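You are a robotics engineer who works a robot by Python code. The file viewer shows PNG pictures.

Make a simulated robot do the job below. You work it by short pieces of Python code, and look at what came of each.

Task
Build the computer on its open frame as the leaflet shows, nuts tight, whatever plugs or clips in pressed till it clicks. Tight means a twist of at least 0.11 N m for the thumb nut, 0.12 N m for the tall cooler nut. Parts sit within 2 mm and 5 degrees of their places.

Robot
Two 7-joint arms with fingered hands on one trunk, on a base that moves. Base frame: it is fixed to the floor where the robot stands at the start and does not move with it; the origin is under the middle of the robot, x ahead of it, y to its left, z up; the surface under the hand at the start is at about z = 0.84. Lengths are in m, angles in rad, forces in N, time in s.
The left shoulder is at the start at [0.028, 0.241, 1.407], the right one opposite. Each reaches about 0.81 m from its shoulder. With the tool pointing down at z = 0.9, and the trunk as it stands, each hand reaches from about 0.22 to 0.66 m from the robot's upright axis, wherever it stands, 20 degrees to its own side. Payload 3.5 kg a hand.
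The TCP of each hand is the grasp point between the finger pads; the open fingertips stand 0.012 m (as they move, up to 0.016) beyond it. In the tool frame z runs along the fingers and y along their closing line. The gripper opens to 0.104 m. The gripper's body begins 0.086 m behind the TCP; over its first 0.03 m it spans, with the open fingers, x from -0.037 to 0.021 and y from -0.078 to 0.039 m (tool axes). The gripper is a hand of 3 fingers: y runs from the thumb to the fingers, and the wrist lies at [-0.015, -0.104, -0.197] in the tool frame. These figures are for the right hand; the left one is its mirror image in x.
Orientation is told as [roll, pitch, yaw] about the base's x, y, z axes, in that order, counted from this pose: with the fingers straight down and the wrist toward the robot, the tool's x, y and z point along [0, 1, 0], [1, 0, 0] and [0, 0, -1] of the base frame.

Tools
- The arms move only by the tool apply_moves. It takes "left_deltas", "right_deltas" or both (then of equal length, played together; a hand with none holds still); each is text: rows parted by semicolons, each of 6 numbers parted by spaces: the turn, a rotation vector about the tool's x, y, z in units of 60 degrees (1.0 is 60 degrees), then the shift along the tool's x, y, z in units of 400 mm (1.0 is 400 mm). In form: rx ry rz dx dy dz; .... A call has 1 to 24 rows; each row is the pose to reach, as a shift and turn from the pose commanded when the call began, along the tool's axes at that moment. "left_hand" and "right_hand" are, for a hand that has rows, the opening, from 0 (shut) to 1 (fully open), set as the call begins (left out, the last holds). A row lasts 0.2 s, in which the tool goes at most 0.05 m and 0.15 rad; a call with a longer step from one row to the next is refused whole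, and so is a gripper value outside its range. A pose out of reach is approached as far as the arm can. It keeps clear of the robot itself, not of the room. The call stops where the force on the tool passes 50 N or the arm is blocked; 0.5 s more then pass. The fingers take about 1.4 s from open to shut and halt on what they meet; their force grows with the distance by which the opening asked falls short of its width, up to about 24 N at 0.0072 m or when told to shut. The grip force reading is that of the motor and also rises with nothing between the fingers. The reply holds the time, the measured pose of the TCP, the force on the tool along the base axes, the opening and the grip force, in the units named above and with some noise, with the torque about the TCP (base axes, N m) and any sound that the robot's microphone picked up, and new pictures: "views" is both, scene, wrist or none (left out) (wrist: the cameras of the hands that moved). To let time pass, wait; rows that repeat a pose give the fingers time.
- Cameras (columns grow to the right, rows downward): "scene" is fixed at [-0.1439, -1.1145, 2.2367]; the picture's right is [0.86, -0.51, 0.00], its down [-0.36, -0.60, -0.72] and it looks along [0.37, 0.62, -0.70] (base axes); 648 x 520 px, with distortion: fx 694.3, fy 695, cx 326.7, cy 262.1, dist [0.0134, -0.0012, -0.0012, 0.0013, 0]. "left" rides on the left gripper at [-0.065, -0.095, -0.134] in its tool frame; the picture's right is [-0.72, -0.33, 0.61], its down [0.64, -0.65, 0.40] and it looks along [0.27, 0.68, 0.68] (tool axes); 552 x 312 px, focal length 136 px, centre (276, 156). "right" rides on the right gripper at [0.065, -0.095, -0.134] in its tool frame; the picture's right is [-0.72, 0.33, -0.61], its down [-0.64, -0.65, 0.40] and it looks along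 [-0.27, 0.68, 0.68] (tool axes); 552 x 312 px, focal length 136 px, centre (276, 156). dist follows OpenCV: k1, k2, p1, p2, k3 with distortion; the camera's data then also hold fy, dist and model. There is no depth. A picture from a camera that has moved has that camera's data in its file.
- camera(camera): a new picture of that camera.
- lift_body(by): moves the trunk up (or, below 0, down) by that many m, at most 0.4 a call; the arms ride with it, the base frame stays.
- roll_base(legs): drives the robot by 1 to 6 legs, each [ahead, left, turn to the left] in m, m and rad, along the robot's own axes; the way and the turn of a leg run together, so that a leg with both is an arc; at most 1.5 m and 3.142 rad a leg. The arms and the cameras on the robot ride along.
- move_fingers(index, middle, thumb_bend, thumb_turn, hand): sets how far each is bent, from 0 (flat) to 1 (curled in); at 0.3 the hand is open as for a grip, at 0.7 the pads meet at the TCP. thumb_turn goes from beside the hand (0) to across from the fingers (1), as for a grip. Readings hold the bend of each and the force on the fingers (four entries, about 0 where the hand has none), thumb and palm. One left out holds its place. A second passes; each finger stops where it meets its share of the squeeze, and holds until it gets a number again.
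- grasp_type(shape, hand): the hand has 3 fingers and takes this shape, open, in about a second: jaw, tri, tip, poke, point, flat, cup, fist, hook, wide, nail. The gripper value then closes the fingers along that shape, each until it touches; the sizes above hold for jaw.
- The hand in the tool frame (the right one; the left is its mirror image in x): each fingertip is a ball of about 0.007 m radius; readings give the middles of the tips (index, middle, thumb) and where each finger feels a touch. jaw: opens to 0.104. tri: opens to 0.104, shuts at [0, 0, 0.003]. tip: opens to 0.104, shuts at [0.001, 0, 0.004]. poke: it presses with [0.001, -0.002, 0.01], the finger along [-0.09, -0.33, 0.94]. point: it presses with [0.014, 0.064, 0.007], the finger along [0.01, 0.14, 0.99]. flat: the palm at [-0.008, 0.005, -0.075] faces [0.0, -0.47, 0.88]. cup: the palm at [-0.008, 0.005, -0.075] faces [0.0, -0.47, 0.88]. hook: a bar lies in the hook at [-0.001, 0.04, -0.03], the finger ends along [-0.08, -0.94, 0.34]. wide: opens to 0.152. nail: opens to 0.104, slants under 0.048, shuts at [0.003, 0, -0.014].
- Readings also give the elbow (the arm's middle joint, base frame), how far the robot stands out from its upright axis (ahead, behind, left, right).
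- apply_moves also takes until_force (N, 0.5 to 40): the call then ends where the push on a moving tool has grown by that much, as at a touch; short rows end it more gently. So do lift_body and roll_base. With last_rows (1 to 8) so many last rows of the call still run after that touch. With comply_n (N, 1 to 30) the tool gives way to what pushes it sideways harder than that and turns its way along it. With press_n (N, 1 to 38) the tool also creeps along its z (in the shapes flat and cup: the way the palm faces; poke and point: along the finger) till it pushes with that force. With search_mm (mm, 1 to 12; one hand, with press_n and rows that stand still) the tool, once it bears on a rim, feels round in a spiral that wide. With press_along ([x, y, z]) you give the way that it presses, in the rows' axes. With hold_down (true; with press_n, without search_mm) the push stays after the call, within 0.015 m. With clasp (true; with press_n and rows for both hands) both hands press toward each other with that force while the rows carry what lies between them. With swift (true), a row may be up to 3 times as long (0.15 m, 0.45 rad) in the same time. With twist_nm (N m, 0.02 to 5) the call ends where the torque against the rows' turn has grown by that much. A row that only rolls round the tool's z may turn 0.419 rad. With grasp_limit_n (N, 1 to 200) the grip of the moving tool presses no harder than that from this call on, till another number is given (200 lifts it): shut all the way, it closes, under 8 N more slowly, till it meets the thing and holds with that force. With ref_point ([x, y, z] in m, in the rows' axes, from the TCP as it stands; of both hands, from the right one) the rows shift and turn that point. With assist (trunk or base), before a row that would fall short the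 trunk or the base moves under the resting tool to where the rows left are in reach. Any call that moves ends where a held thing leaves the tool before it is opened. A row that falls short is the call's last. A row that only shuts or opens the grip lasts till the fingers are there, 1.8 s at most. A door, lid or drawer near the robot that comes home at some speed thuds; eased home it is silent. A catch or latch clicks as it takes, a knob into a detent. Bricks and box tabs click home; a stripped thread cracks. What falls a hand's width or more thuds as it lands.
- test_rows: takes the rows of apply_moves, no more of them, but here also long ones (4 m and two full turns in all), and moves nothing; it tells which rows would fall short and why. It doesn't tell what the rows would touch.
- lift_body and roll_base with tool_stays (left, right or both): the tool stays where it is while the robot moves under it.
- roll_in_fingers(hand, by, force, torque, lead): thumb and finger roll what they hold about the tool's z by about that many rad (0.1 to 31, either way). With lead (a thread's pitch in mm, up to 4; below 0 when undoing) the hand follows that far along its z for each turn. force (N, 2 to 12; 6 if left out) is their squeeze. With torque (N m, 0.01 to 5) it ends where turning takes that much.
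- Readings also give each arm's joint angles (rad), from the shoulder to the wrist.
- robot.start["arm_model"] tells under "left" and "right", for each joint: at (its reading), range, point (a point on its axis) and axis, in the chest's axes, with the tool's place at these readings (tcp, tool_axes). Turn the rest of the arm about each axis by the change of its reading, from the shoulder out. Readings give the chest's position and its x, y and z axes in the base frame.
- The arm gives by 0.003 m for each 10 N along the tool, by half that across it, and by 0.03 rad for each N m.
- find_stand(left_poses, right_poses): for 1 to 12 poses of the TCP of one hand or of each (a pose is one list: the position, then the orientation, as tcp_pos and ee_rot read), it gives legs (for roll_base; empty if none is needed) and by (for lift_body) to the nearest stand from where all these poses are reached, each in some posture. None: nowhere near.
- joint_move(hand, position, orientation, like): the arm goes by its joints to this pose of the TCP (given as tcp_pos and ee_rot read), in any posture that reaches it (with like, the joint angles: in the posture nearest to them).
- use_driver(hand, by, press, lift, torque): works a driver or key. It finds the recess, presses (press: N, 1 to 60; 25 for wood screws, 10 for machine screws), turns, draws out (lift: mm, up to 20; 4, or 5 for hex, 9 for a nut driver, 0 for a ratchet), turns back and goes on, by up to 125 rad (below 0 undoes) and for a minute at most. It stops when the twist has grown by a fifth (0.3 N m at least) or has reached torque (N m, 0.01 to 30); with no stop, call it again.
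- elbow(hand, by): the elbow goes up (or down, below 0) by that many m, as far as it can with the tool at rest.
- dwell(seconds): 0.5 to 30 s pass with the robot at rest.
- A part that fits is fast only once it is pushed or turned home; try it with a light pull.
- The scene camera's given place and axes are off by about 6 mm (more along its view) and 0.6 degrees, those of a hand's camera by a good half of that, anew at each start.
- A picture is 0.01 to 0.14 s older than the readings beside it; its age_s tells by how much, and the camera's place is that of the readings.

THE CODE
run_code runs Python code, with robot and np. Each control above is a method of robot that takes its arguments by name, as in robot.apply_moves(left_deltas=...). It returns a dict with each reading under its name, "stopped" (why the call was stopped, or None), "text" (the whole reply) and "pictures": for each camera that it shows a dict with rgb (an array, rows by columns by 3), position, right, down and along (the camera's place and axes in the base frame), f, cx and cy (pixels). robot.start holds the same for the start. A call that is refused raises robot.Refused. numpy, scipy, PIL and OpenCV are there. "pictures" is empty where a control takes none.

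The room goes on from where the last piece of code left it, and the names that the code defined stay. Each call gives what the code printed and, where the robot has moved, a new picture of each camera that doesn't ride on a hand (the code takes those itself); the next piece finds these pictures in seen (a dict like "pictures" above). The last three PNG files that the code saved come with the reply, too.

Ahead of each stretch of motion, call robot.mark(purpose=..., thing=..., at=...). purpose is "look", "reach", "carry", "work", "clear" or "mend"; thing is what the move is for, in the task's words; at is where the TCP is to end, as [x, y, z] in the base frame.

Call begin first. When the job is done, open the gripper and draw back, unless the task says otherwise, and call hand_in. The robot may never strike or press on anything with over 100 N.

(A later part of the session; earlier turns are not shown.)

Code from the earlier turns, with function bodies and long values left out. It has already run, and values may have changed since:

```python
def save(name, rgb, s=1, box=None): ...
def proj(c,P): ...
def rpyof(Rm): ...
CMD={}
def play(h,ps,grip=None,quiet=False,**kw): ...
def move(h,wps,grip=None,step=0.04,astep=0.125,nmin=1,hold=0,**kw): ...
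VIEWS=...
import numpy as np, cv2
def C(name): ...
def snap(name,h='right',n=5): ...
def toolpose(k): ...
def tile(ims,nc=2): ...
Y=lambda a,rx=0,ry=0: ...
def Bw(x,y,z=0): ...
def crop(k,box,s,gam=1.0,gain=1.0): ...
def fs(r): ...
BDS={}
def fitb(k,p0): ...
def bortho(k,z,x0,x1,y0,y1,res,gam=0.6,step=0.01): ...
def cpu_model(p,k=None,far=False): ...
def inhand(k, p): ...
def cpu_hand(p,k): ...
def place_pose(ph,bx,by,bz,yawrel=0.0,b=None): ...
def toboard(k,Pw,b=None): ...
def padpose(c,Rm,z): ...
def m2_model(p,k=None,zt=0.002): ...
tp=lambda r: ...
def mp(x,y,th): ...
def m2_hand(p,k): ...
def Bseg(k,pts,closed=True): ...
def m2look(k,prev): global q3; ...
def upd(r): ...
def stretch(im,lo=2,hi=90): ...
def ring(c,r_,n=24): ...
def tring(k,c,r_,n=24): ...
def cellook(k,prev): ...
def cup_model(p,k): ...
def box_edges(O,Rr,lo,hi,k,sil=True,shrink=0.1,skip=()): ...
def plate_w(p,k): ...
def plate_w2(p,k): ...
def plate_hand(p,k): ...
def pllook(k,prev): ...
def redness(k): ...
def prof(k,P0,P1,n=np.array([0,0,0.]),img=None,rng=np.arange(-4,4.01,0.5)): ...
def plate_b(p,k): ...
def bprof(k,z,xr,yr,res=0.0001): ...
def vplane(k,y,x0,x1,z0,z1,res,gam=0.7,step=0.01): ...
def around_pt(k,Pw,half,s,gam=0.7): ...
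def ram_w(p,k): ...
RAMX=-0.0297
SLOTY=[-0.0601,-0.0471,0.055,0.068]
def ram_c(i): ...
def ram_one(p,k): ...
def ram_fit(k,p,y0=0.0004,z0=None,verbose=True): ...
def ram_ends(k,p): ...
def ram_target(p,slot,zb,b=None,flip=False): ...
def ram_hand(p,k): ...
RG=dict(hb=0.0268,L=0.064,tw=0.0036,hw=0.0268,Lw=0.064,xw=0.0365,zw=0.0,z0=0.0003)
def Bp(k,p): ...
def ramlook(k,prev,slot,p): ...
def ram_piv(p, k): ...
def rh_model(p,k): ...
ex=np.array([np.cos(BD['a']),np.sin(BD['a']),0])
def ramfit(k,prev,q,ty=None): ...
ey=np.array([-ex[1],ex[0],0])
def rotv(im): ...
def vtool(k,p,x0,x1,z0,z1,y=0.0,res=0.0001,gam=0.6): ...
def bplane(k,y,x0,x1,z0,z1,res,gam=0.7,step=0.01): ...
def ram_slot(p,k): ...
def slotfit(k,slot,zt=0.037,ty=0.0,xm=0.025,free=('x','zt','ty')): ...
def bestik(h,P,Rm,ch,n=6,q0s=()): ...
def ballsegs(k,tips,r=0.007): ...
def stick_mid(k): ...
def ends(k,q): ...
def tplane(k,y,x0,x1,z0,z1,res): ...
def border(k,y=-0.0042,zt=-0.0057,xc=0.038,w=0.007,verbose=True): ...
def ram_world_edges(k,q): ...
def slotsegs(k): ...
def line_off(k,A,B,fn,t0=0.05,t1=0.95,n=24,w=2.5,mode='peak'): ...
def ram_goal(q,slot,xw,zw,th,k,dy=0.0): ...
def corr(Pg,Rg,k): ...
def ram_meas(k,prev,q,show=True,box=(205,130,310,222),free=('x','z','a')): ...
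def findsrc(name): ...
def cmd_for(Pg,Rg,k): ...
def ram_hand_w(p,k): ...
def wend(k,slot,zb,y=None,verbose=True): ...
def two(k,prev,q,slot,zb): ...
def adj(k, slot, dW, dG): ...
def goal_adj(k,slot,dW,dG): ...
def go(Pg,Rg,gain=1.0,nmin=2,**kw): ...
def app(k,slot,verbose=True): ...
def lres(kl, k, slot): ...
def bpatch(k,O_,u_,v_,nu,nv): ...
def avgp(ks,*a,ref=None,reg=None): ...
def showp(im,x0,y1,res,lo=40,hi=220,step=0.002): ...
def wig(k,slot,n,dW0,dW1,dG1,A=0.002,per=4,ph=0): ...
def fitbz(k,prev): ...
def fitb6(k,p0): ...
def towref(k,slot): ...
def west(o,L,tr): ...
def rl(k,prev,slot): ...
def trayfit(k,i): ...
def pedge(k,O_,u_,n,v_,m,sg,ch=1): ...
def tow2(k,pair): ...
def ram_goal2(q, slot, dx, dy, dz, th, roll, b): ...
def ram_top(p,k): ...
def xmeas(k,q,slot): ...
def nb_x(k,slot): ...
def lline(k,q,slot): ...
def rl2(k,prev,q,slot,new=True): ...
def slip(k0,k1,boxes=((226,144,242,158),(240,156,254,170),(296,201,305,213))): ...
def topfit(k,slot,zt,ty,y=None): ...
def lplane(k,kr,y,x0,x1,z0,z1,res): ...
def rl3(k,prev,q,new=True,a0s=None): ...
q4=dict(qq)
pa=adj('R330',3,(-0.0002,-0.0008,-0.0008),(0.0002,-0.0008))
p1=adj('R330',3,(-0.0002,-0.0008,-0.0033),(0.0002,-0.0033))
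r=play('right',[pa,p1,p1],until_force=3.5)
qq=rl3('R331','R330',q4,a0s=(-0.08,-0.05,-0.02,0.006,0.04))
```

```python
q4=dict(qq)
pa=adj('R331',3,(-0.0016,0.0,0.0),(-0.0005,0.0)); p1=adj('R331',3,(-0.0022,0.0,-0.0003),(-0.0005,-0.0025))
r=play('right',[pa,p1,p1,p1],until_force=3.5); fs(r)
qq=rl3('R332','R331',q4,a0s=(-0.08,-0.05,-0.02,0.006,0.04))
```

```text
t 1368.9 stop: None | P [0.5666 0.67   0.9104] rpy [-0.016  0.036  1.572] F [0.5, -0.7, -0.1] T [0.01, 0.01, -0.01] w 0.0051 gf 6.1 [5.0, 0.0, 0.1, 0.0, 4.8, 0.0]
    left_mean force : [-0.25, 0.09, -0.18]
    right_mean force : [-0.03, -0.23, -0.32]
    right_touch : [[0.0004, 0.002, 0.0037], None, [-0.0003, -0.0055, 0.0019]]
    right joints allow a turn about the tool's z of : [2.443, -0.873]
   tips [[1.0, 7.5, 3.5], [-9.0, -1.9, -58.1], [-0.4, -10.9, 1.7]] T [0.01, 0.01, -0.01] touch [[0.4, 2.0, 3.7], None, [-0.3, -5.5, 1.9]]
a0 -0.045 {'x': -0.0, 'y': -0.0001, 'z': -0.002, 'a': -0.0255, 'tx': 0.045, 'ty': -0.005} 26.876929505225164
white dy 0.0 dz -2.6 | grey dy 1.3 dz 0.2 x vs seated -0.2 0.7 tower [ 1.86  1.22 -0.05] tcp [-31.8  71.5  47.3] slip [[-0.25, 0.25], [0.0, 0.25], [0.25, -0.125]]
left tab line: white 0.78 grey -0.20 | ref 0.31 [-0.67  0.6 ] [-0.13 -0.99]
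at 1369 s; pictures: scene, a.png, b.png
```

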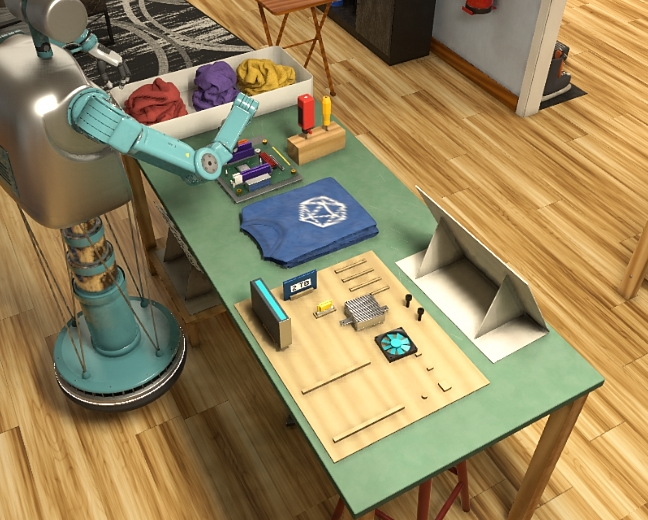

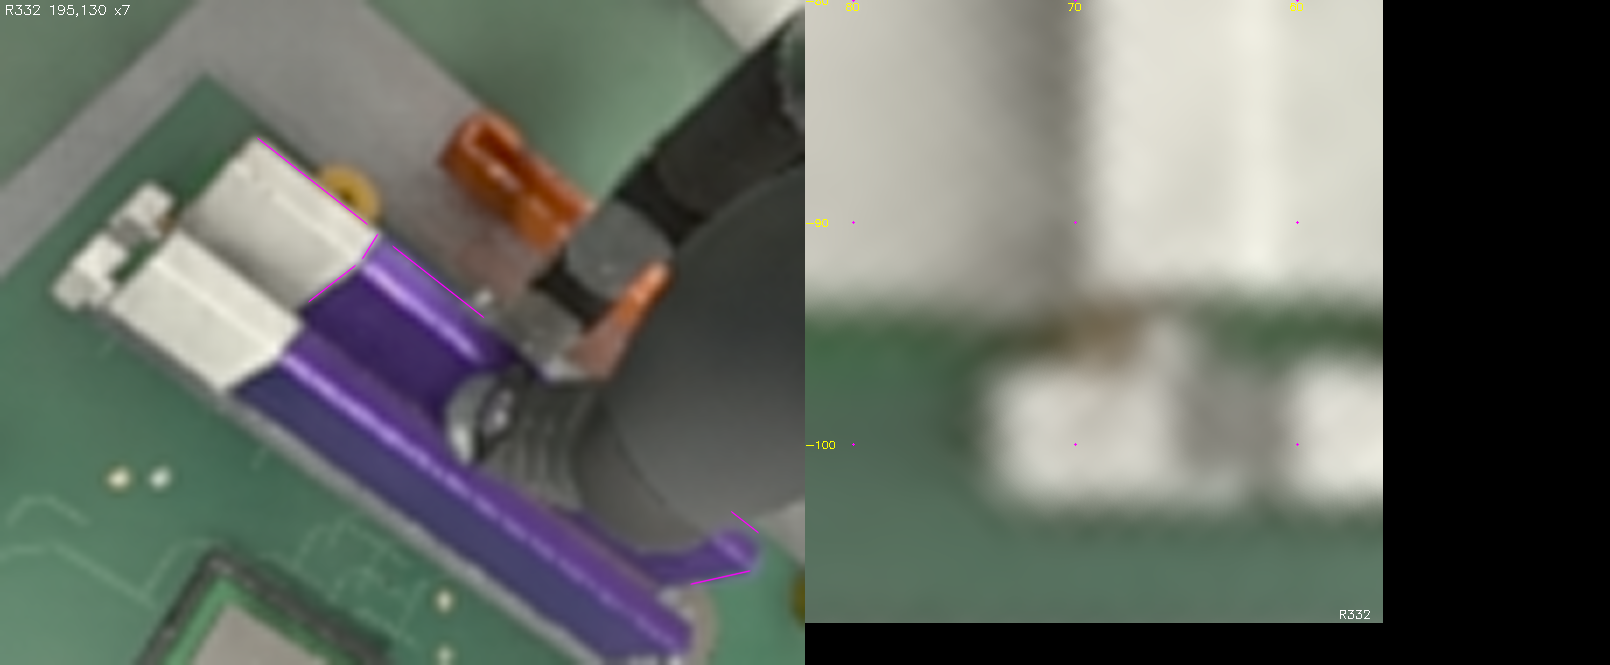

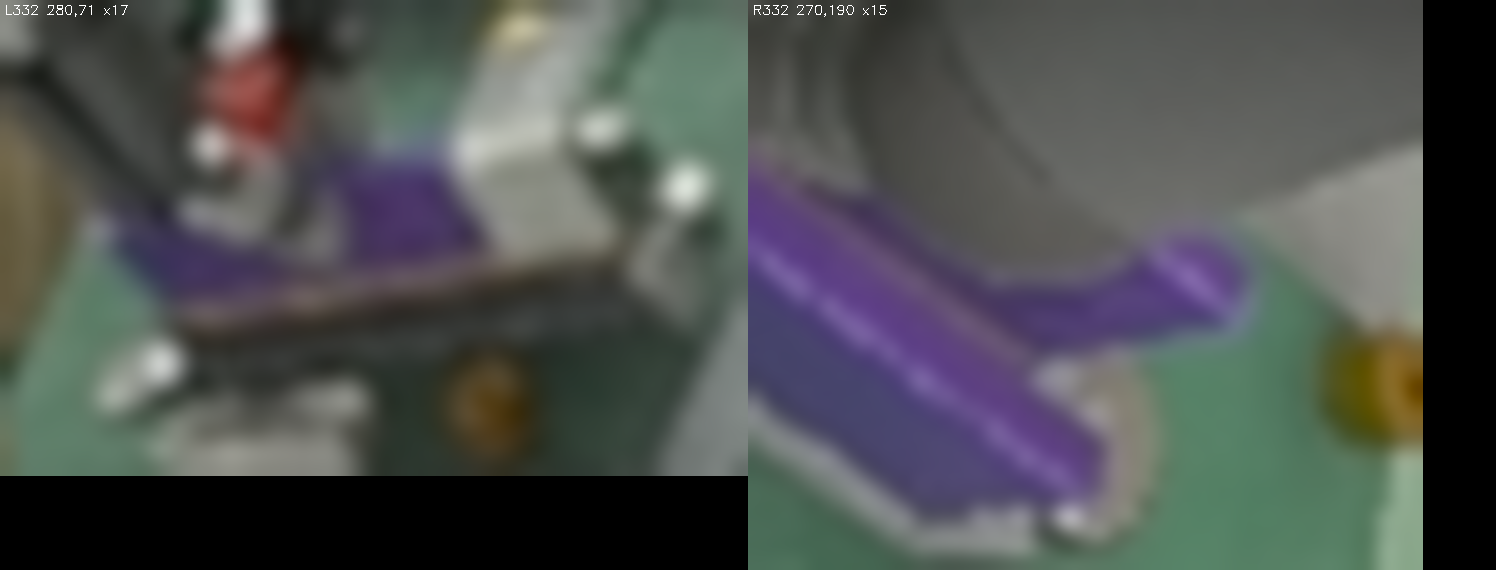

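```python
q4=dict(qq)
pa=adj('R332',3,(-0.0004,-0.0002,0.0),(-0.0012,-0.0003)); p1=adj('R332',3,(-0.0005,-0.0002,-0.0003),(-0.0012,-0.0031))
r=play('right',[pa,p1,p1,p1],until_force=3.5); fs(r)
qq=rl3('R333','R332',q4,a0s=(-0.08,-0.05,-0.02,0.006,0.04))
```

```text
t 1369.9 stop: None | P [0.5669 0.6712 0.9085] rpy [0.001 0.041 1.568] F [1.8, -0.4, 0.9] T [0.03, 0.01, -0.02] w 0.0051 gf 6.2 [5.0, 0.0, 0.1, 0.1, 4.9, 0.1]
    left_mean force : [0.49, -0.4, -0.28]
    right_mean force : [1.35, 0.22, 0.17]
    right_touch : [[0.0015, 0.002, 0.0043], None, [-0.0001, -0.0054, 0.0029]]
    right joints allow a turn about the tool's z of : [2.618, -0.873]
   tips [[1.0, 7.5, 3.5], [-9.0, -1.9, -58.1], [-0.4, -10.9, 1.7]] T [0.03, 0.01, -0.02] touch [[1.5, 2.0, 4.3], None, [-0.1, -5.4, 2.9]]
a0 -0.045 {'x': -0.0004, 'y': -0.0, 'z': -0.002, 'a': -0.0261, 'tx': 0.045, 'ty': -0.005} 28.904880418761618
white dy 0.1 dz -3.0 | grey dy 0.7 dz -2.5 x vs seated -0.2 0.8 tower [1.76 1.25 0.06] tcp [-31.6  71.2  45.9] slip [[0.375, 0.25], [0.25, 0.125], [0.125, 0.0]]
left tab line: white 0.84 grey -0.09 | ref 0.07 [-0.84  0.54] [-0.15 -0.99]
at 1370 s; pictures: scene, a.png, b.png
```

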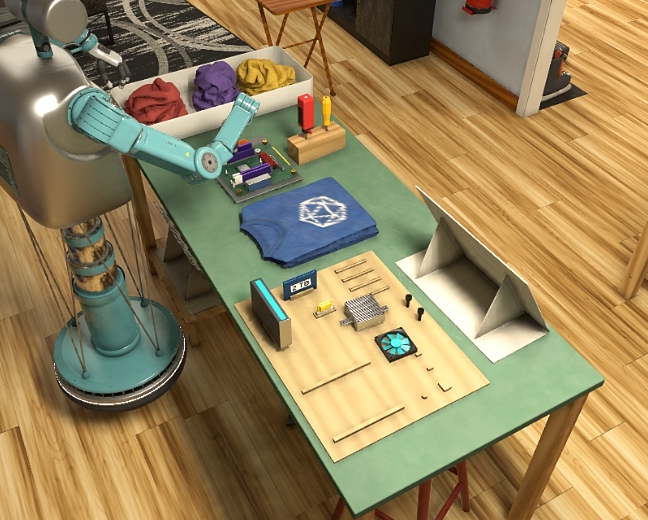

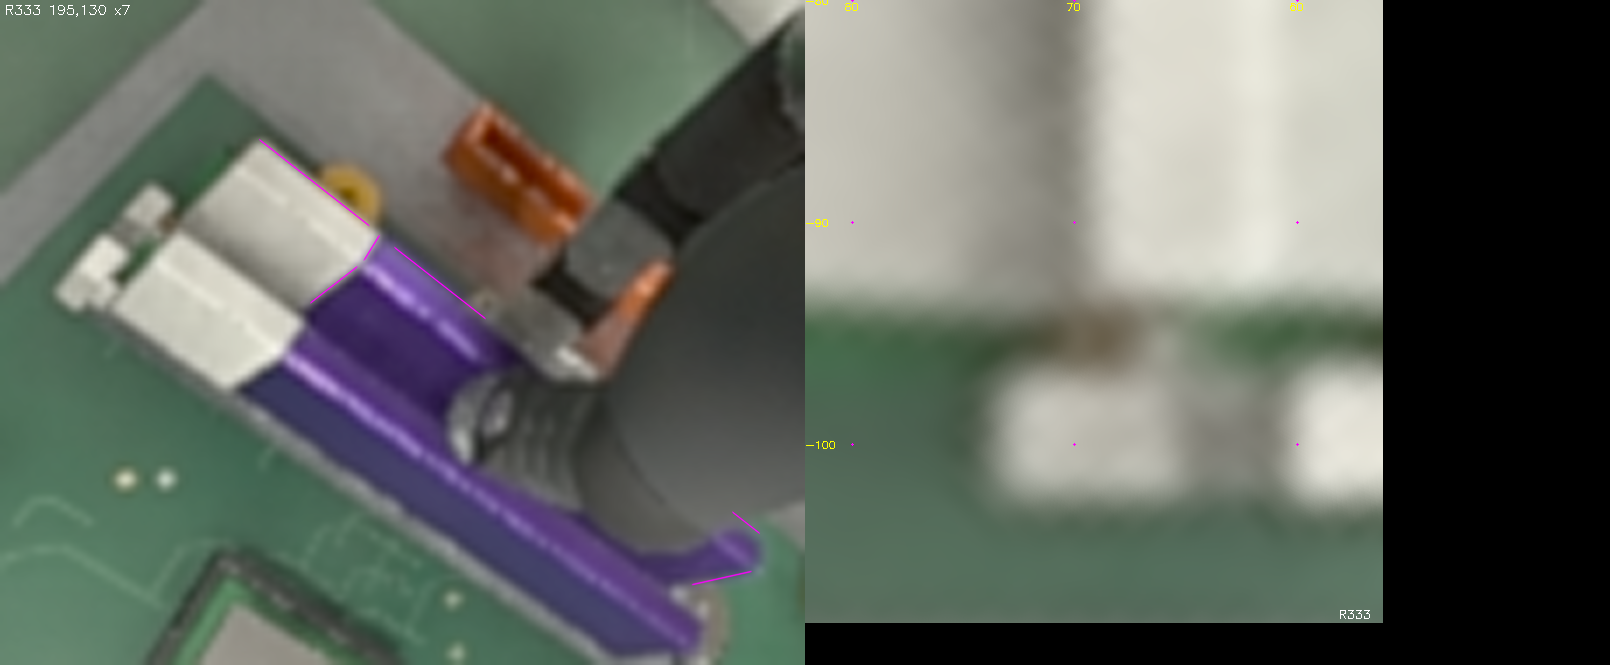

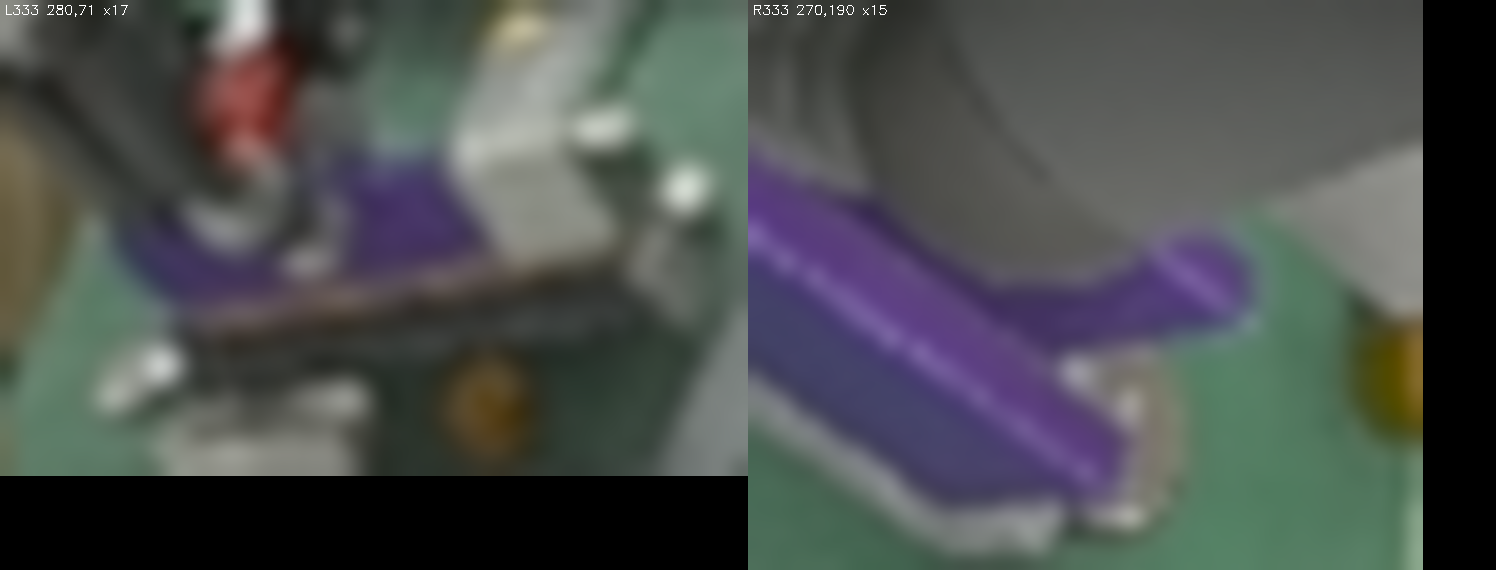

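```python
q4=dict(qq)
Pc,Rc=CMD['right']
p1=(Pc+ex*0.0008+[0,0,-0.0013],Rc); p2=(Pc+ex*0.0009+[0,0,-0.003],Rc)
r=play('right',[p1,p2,p2,p2],until_force=3.0); fs(r)
qq=rl3('R334','R333',q4,a0s=(-0.05,-0.025,0.0))
```

```text
t 1371.0 stop: stopped in row 3 (right hand): the force on the tool changed by as much as was asked; the commanded pose now lies on the row's line, as far along as the tool got | P [0.5671 0.6714 0.9083] rpy [0.001 0.041 1.568] F [1.7, 0.2, 0.0] T [-0.03, -0.01, -0.01] w 0.0053 gf 6.3 [5.2, 0.0, 0.0, 0.0, 5.7, 0.1]
    right_touch : [[0.0012, 0.0017, 0.0045], None, [0.0009, -0.0059, 0.0042]]
    right joints allow a turn about the tool's z of : [2.443, -0.873]
    stopped in row 3 (right hand) : the force on the tool changed by as much as was asked; the commanded pose now lies on the row's line, as far along as the tool got
   tips [[1.0, 7.5, 3.5], [-9.0, -1.9, -58.1], [-0.4, -10.9, 1.7]] T [-0.03, -0.01, -0.01] touch [[1.2, 1.7, 4.5], None, [0.9, -5.9, 4.2]]
a0 -0.045 {'x': -0.0001, 'y': -0.0004, 'z': -0.002, 'a': -0.0258, 'tx': 0.045, 'ty': -0.005} 27.237895951717995
white dy -0.2 dz -3.1 | grey dy 0.3 dz -2.6 x vs seated -0.1 0.7 tower [ 1.86  1.28 -0.  ] tcp [-31.4  71.3  45.7] slip [[-0.375, 0.0], [-0.25, 0.0], [0.375, -0.125]]
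left tab line: white 0.54 grey 0.18 | ref 0.03 [-0.51  0.34] [-0.15 -0.99]
at 1371 s; pictures: scene, a.png, b.png
```

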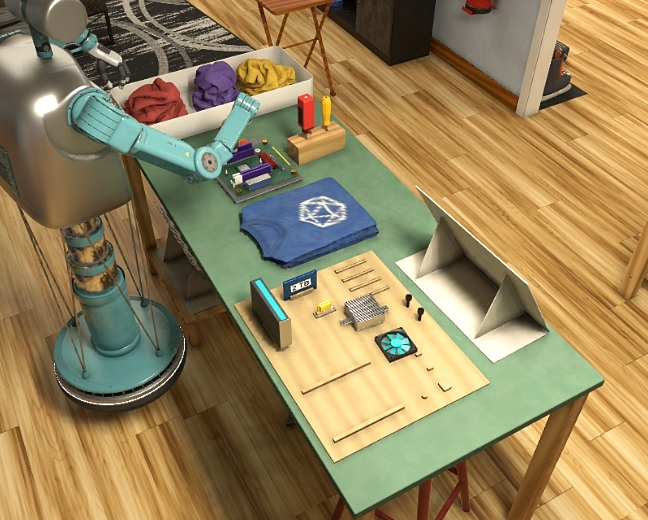

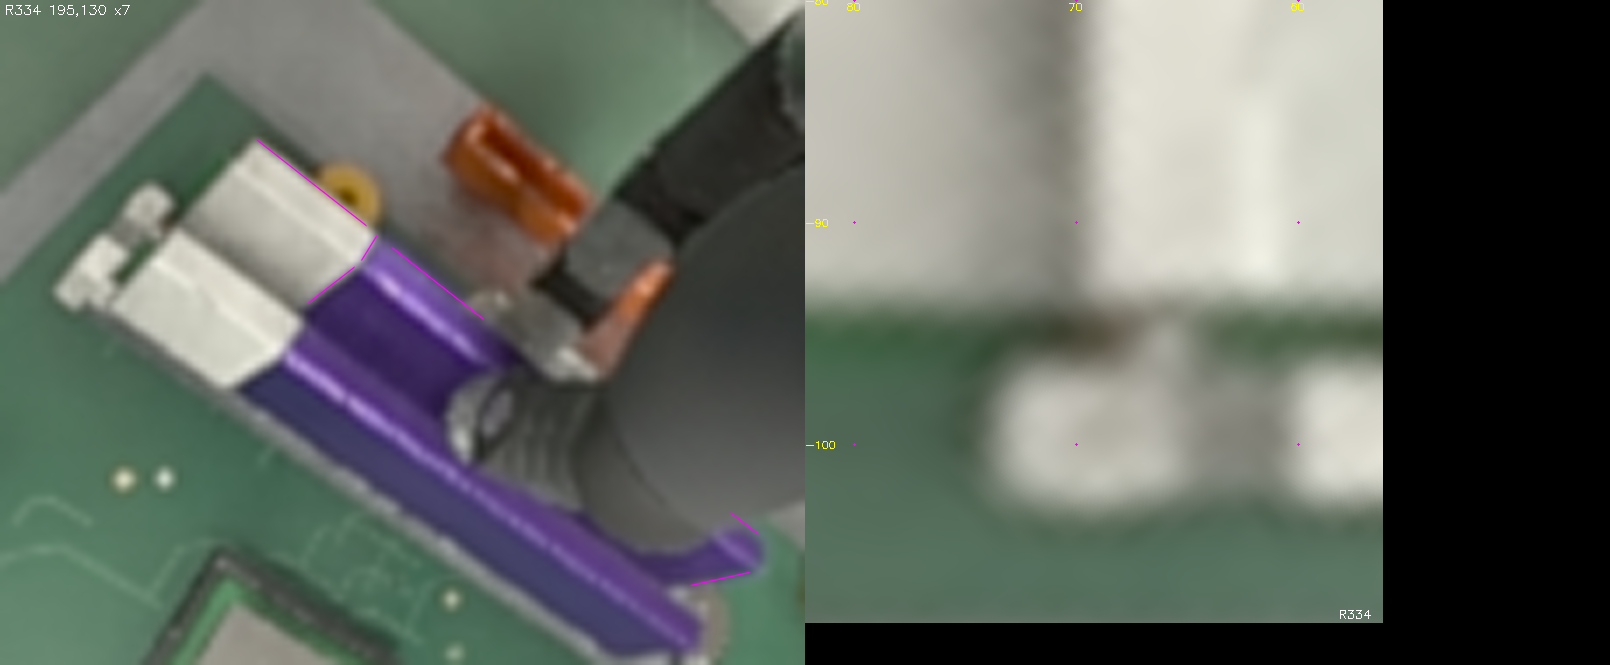

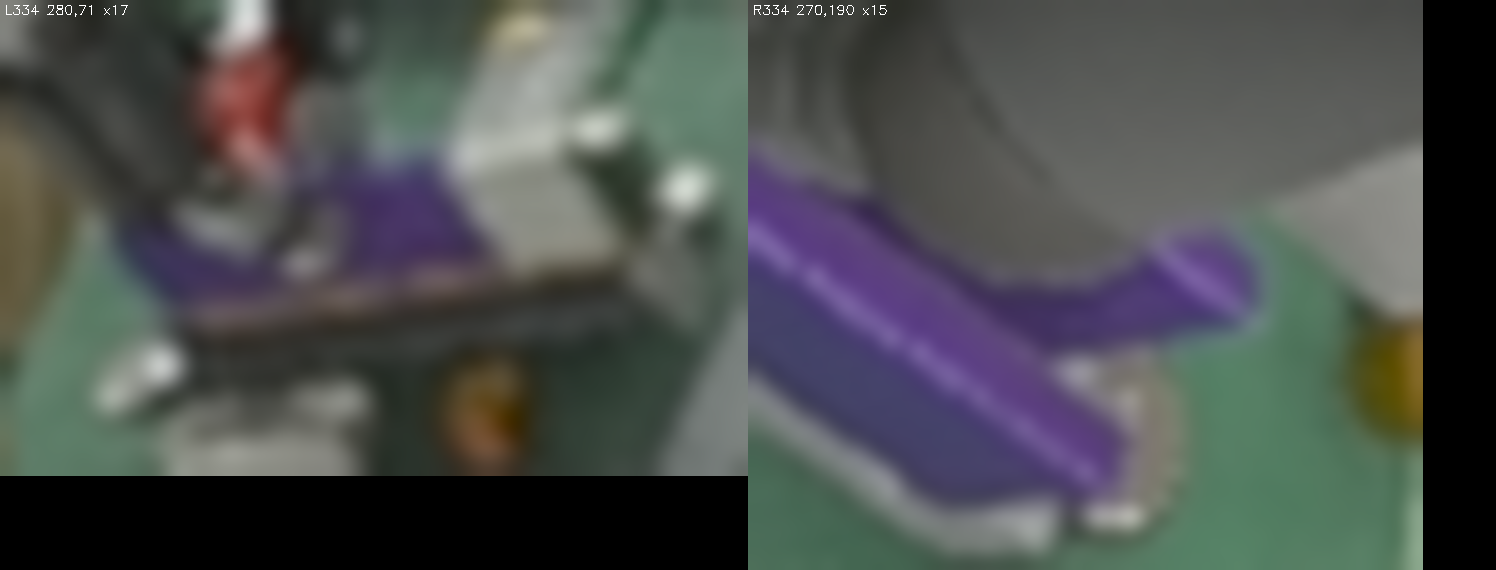

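```python
Pc,Rc=CMD['right']
r=play('right',[(Pc+[0,0,0.0004],Rc)]*4,grip=0.085); fs(r)
snap('R335'); fitb('R335',BDS['R334']); snap('L335',h='left')
print(findsrc('slotfit')[-1][1]); print(findsrc('topfit')[-1][1])
save('a.png',tile([crop(k,(195,130,310,225),7,gam=0.7) for k in ('R334','R335')]))
kl='L335'; u=proj(C(kl),Bw(-0.035,SLOTY[3],0.02)[None])[0]; bx=(int(u[0])-22,int(u[1])-15,int(u[0])+22,int(u[1])+13)
save('b.png',tile([crop('L334',bx,17,gam=0.7),crop(kl,bx,17,gam=0.7)])); print(slip('R334','R335'))
for k in ['R309','R310','R311','R312','R313','R314','R315','R316']:
    try: print(k,(toboard(k,toolpose(k)[0])*1e3).round(1),np.round(rpyof(toolpose(k)[1]),3),VIEWS[k][1]['reading']['right_gripper_width'])
    except Exception as e: print(k,e)
```

```text
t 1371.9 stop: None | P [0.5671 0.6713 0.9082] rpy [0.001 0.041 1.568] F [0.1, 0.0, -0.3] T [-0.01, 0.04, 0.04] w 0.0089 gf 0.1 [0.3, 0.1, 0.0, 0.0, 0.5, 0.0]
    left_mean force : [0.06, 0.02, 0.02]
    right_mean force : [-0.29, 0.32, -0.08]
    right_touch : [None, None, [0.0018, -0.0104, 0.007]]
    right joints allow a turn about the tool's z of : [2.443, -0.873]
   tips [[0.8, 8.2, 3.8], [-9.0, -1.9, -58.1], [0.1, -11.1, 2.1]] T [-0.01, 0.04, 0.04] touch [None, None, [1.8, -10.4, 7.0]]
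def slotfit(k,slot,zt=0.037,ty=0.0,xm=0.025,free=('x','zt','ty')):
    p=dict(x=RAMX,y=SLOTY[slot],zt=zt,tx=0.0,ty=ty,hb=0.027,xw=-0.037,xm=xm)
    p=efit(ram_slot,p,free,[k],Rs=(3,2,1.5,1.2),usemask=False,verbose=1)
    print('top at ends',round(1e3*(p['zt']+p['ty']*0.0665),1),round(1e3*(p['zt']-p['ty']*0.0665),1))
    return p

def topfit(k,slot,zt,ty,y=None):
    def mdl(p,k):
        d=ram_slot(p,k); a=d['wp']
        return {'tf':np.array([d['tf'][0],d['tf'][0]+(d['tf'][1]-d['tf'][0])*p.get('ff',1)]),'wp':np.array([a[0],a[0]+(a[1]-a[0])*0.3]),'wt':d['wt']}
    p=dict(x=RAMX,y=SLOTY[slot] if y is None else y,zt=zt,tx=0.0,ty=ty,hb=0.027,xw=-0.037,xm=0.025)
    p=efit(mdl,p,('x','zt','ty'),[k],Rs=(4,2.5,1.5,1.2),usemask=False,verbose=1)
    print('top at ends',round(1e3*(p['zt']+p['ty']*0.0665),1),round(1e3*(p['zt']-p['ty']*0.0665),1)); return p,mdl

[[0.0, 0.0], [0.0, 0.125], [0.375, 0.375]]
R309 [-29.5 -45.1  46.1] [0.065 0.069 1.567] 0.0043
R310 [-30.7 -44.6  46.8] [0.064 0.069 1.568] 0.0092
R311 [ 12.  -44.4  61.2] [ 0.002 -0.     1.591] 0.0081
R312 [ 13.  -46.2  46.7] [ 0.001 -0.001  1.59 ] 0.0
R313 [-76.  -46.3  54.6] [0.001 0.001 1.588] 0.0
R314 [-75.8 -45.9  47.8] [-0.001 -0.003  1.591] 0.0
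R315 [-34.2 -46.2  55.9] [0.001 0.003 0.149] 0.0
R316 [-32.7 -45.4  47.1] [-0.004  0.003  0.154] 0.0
at 1372 s; pictures: scene, a.png, b.png
```

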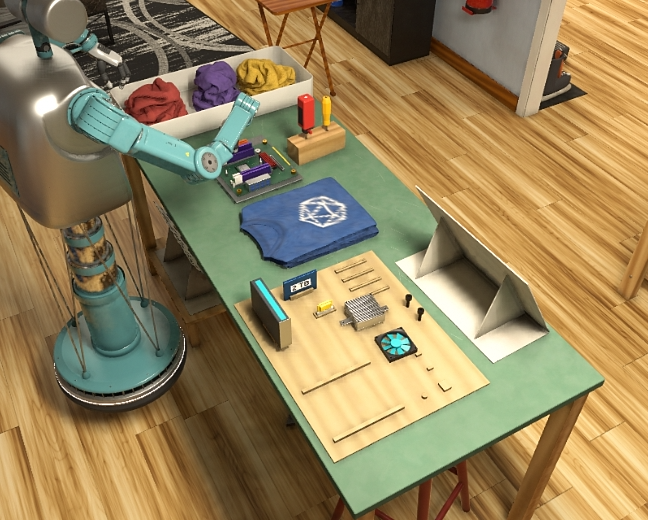

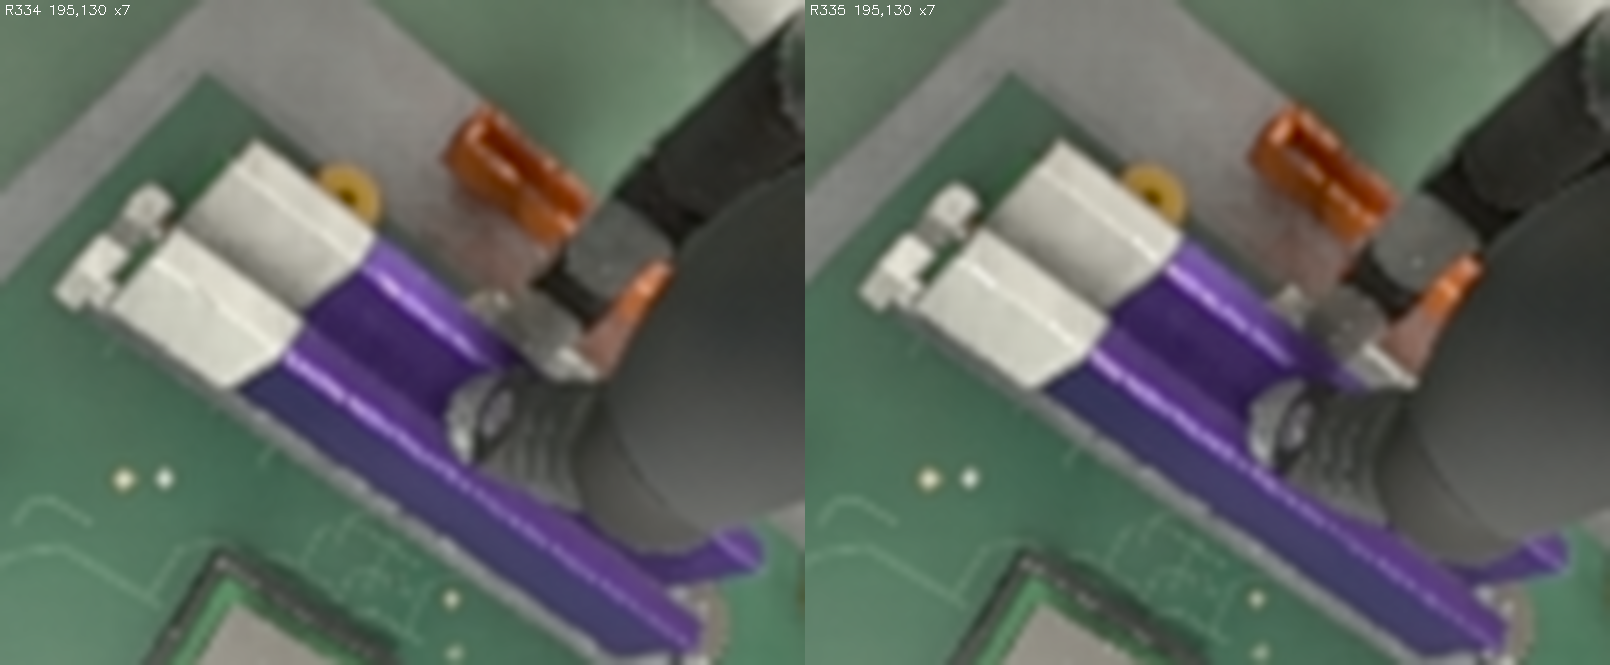

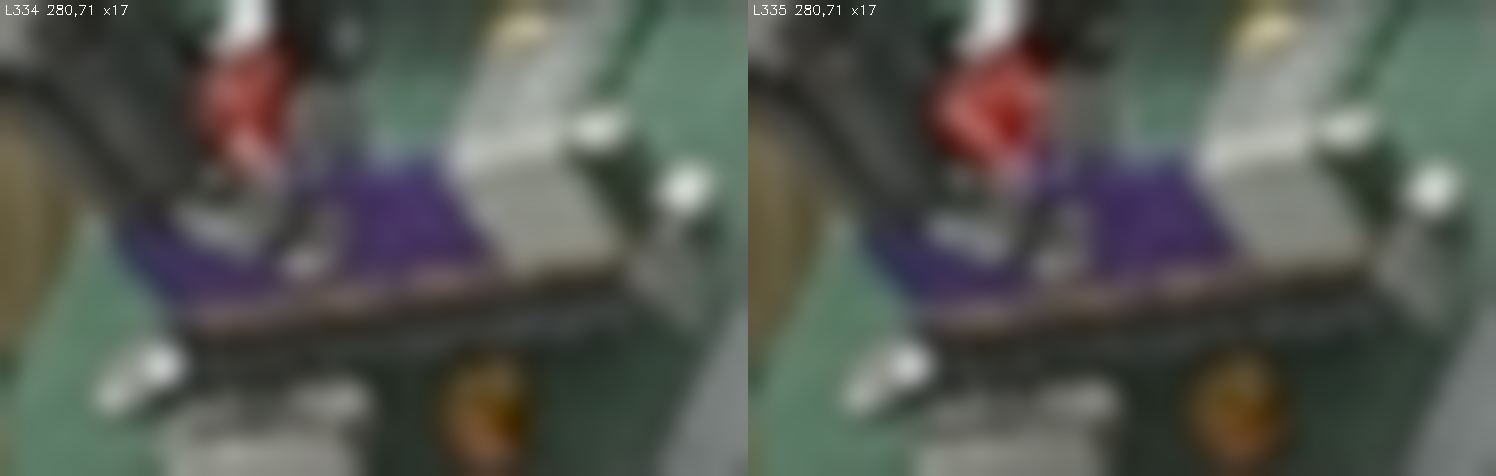

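```python
robot.mark(purpose="reach",thing="memory stick",at=list(np.round(Bw(RAMX,0.072,0.062),3)))
Pc,Rc=CMD['right']
t=tow2('R335',1); dy=(t[0]-0.72+t[1])/2*1e-3
Ph=Bp('R335',(RAMX,0.068+dy+0.003,0.066)); print(Ph,Pc,dy)
r=play('right',[(Pc+[0,0,0.008],Rc),(Pc+[0,0,0.019],Rc)],until_force=4,quiet=True)
r=move('right',[(Ph+[0,0,0.002],Y(0.8)),(Ph,Y(0.06))],grip=0,grasp_limit_n=10,astep=0.14); fs(r)
snap('R336'); fitb('R336',BDS['R335']); snap('L336',h='left'); print(toboard('R336',toolpose('R336')[0])*1e3)
save('a.png',crop('R336',(170,90,330,230),6,gam=0.7))
kl='L336'; save('b.png',tile([crop('L335',bx,17,gam=0.7),crop(kl,bx,17,gam=0.7)]))
```

```text
[0.5686 0.6706 0.9292] [0.5671 0.6714 0.9087] 0.0012200000000000002
t 1375.8 stop: None | P [0.5686 0.6693 0.93  ] rpy [ 0.004 -0.001  0.056] F [-0.1, -0.7, 0.1] T [-0.02, 0.0, -0.03] w 0.0 gf 10.0 [0.0, 0.1, 0.0, 0.1, 0.0, 0.1]
    right joints allow a turn about the tool's z of : [1.745, -2.443]
   tips [[1.7, 6.4, 3.9], [-8.3, -2.0, -58.8], [-0.2, -2.3, 3.3]] T [-0.02, 0.0, -0.03] touch []
[-30.2936  70.6176  66.6243]
at 1376 s; pictures: scene, a.png, b.png
```

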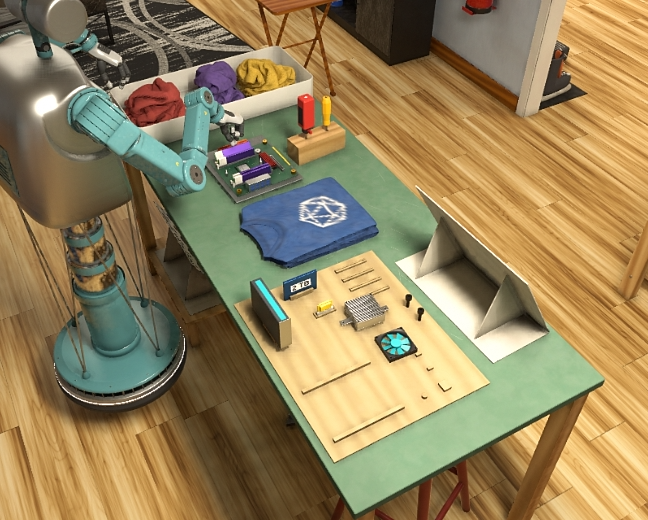

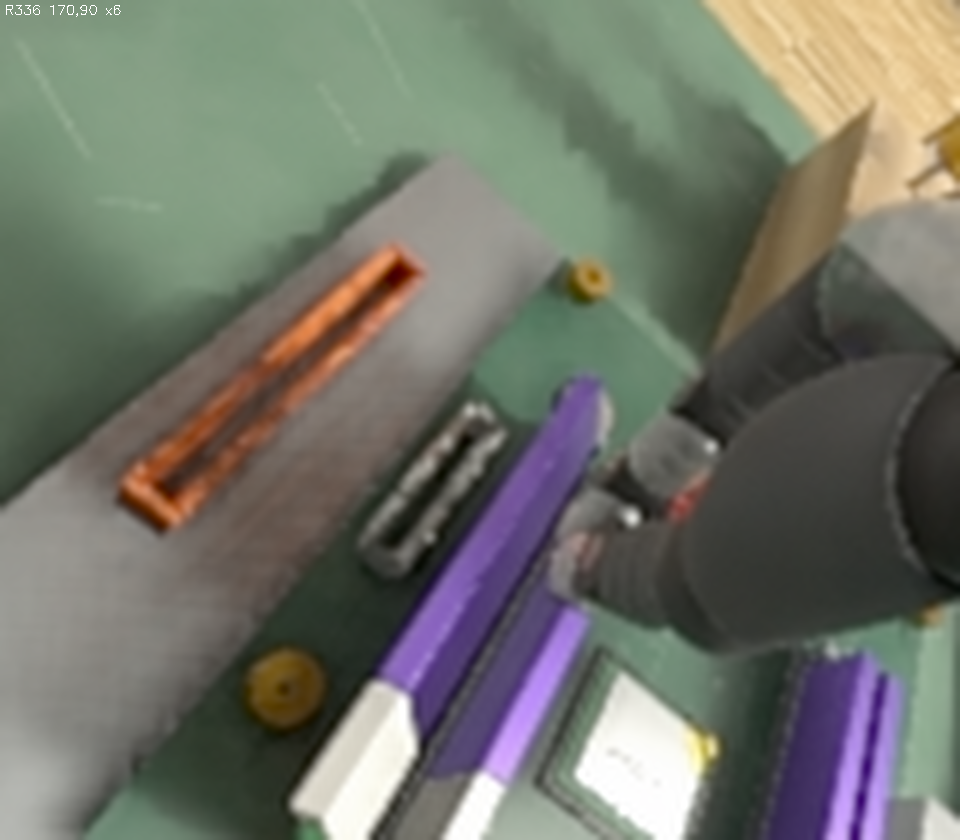

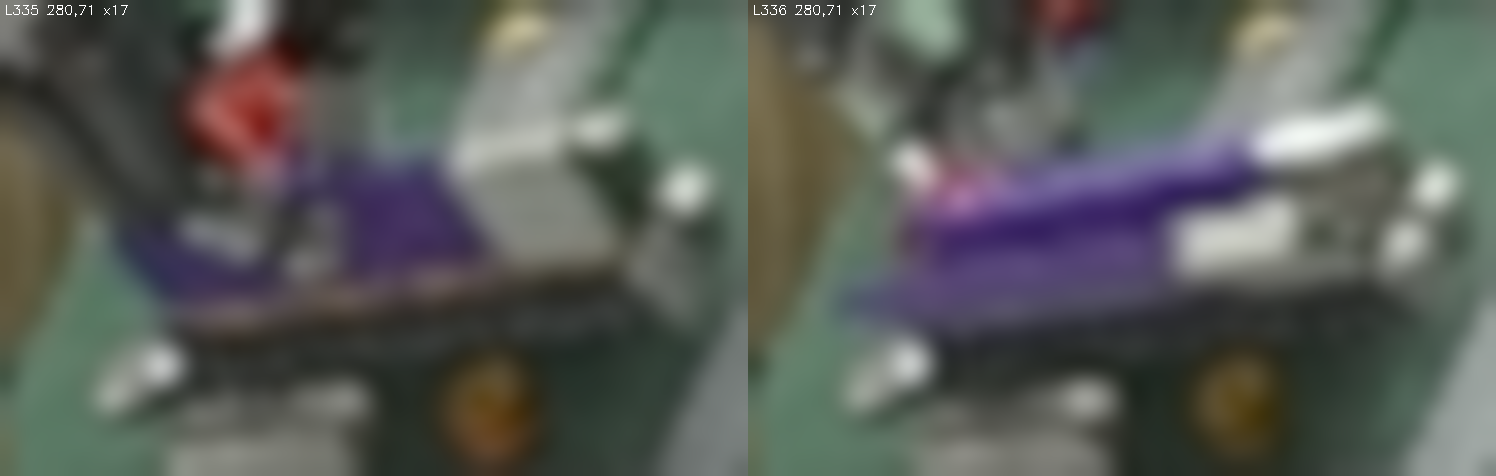

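```python
print(findsrc('ram_slot')[-1][1]); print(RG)
save('a.png',crop('R336',(195,135,295,260),9,gam=0.6))
save('b.png',bortho('R336',0.0167,-0.115,0.06,0.03,0.13,0.00018))
print(toboard('R336',C('R336')['position'])*1e3, toboard('R336',C('L336')['position'])*1e3)
```

```text
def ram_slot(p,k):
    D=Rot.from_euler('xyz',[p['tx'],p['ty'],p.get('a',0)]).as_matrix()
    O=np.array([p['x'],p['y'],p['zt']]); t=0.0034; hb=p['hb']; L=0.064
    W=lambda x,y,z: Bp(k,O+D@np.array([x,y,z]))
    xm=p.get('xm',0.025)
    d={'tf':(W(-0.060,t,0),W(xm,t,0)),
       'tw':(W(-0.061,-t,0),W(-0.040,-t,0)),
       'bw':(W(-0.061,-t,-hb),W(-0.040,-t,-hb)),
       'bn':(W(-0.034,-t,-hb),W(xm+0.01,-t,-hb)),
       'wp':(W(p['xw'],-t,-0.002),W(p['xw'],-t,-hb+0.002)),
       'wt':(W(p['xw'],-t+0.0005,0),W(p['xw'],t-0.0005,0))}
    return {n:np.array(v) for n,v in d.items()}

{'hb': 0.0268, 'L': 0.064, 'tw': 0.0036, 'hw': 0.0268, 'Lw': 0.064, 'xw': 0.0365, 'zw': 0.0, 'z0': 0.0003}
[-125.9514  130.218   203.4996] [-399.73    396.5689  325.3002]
at 1376 s; pictures: a.png, b.png
```

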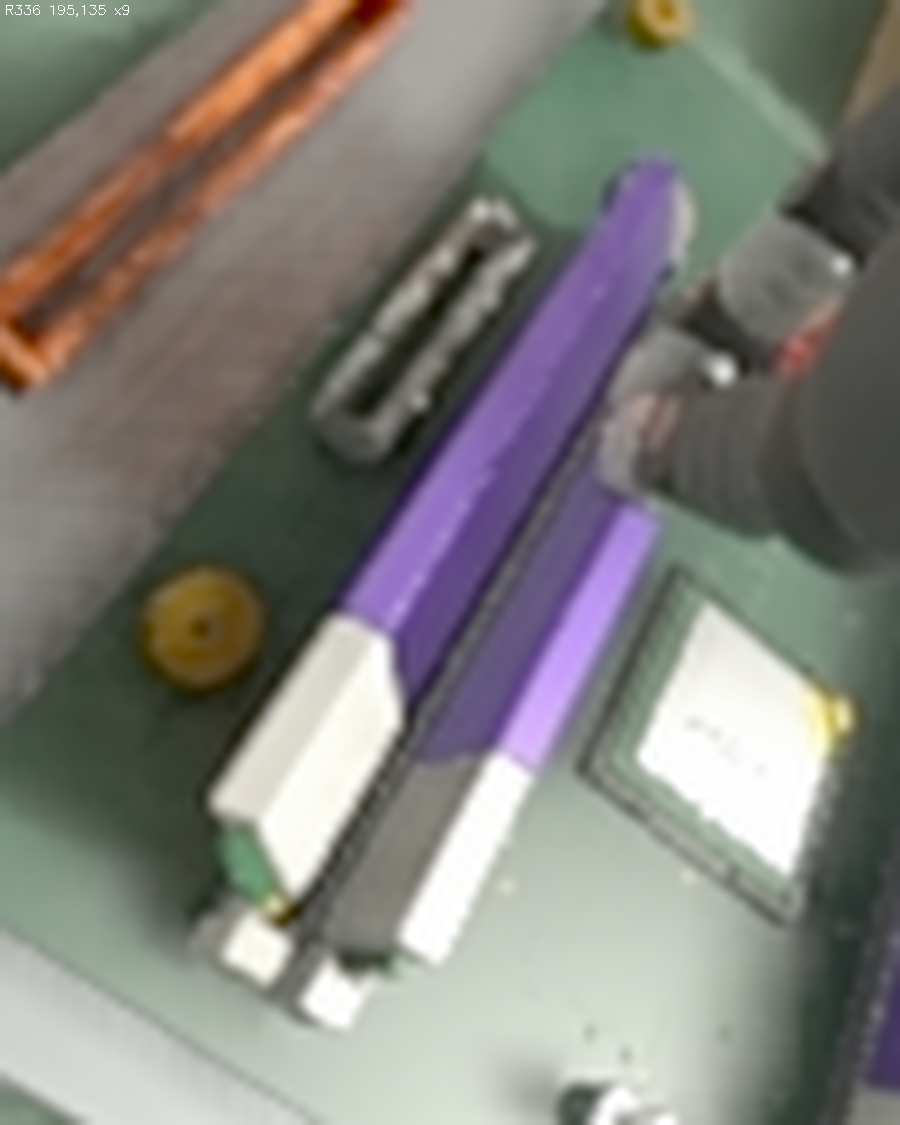

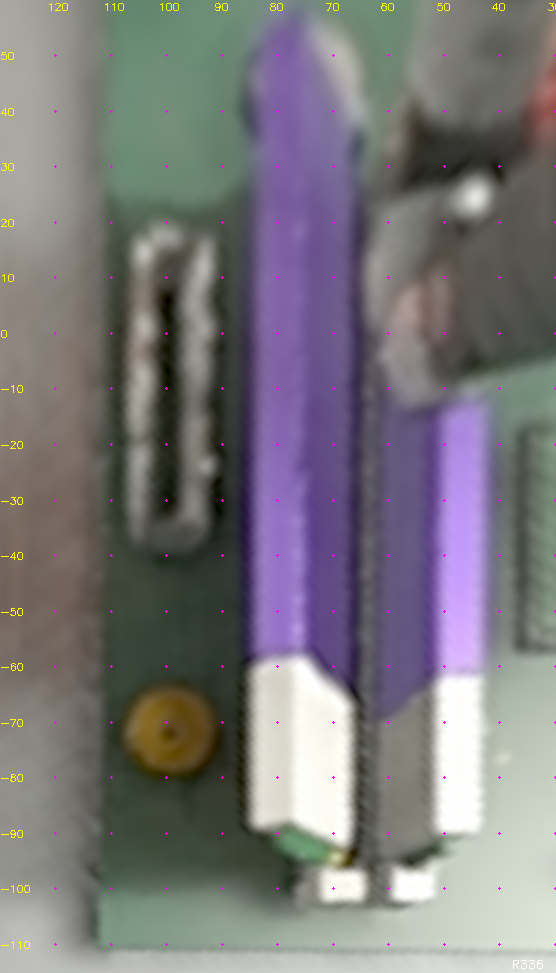

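```python
robot.mark(purpose="mend",thing="memory stick",at=list(np.round(Bw(RAMX,0.08,0.044),3)))
Pc,Rc=CMD['right']; Pb=toboard('R336',toolpose('R336')[0])
def bp(x,y,z): return Pc+ex*(x-Pb[0])+ey*(y-Pb[1])+np.array([0,0,z-Pb[2]])
r=play('right',[(bp(-0.03,0.088,0.066),Rc),(bp(-0.03,0.103,0.058),Rc),(bp(-0.03,0.102,0.044),Rc)],until_force=4)
r=play('right',[(bp(-0.03,y_,0.044),Rc) for y_ in (0.099,0.096,0.093,0.090,0.087)],until_force=3.5); fs(r)
snap('R337'); fitb('R337',BDS['R336']); snap('L337',h='left'); print(toboard('R337',toolpose('R337')[0])*1e3)
save('a.png',tile([crop('R337',(210,135,310,260),7,gam=0.6),bortho('R337',0.0167,-0.115,0.06,0.03,0.13,0.0002)]))
save('b.png',tile([crop('L336',bx,17,gam=0.7),crop('L337',bx,17,gam=0.7)])); print(toboard('R337',C('R337')['position'])*1e3)
```

```text
t 1378.1 stop: None | P [0.5668 0.7024 0.9063] rpy [0.005 0.003 0.061] F [-0.1, 0.2, 0.1] T [-0.01, 0.01, 0.04] w 0.0 gf 9.8 [0.0, 0.0, 0.0, 0.0, 0.1, 0.1]
    right joints allow a turn about the tool's z of : [1.396, -2.094]
t 1379.5 stop: None | P [0.5672 0.6856 0.9067] rpy [0.005 0.003 0.061] F [0.8, -0.2, 0.2] T [-0.02, 0.02, -0.01] w 0.0 gf 10.5 [0.1, 0.1, 0.0, 0.1, 0.1, 0.0]
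    right joints allow a turn about the tool's z of : [1.571, -2.269]
   tips [[1.7, 6.4, 3.9], [-8.3, -2.0, -58.8], [-0.2, -2.3, 3.3]] T [-0.02, 0.02, -0.01] touch []
[-31.2437  86.9871  43.1217]
[-127.0662  145.5815  180.3158]
at 1380 s; pictures: scene, a.png, b.png
```

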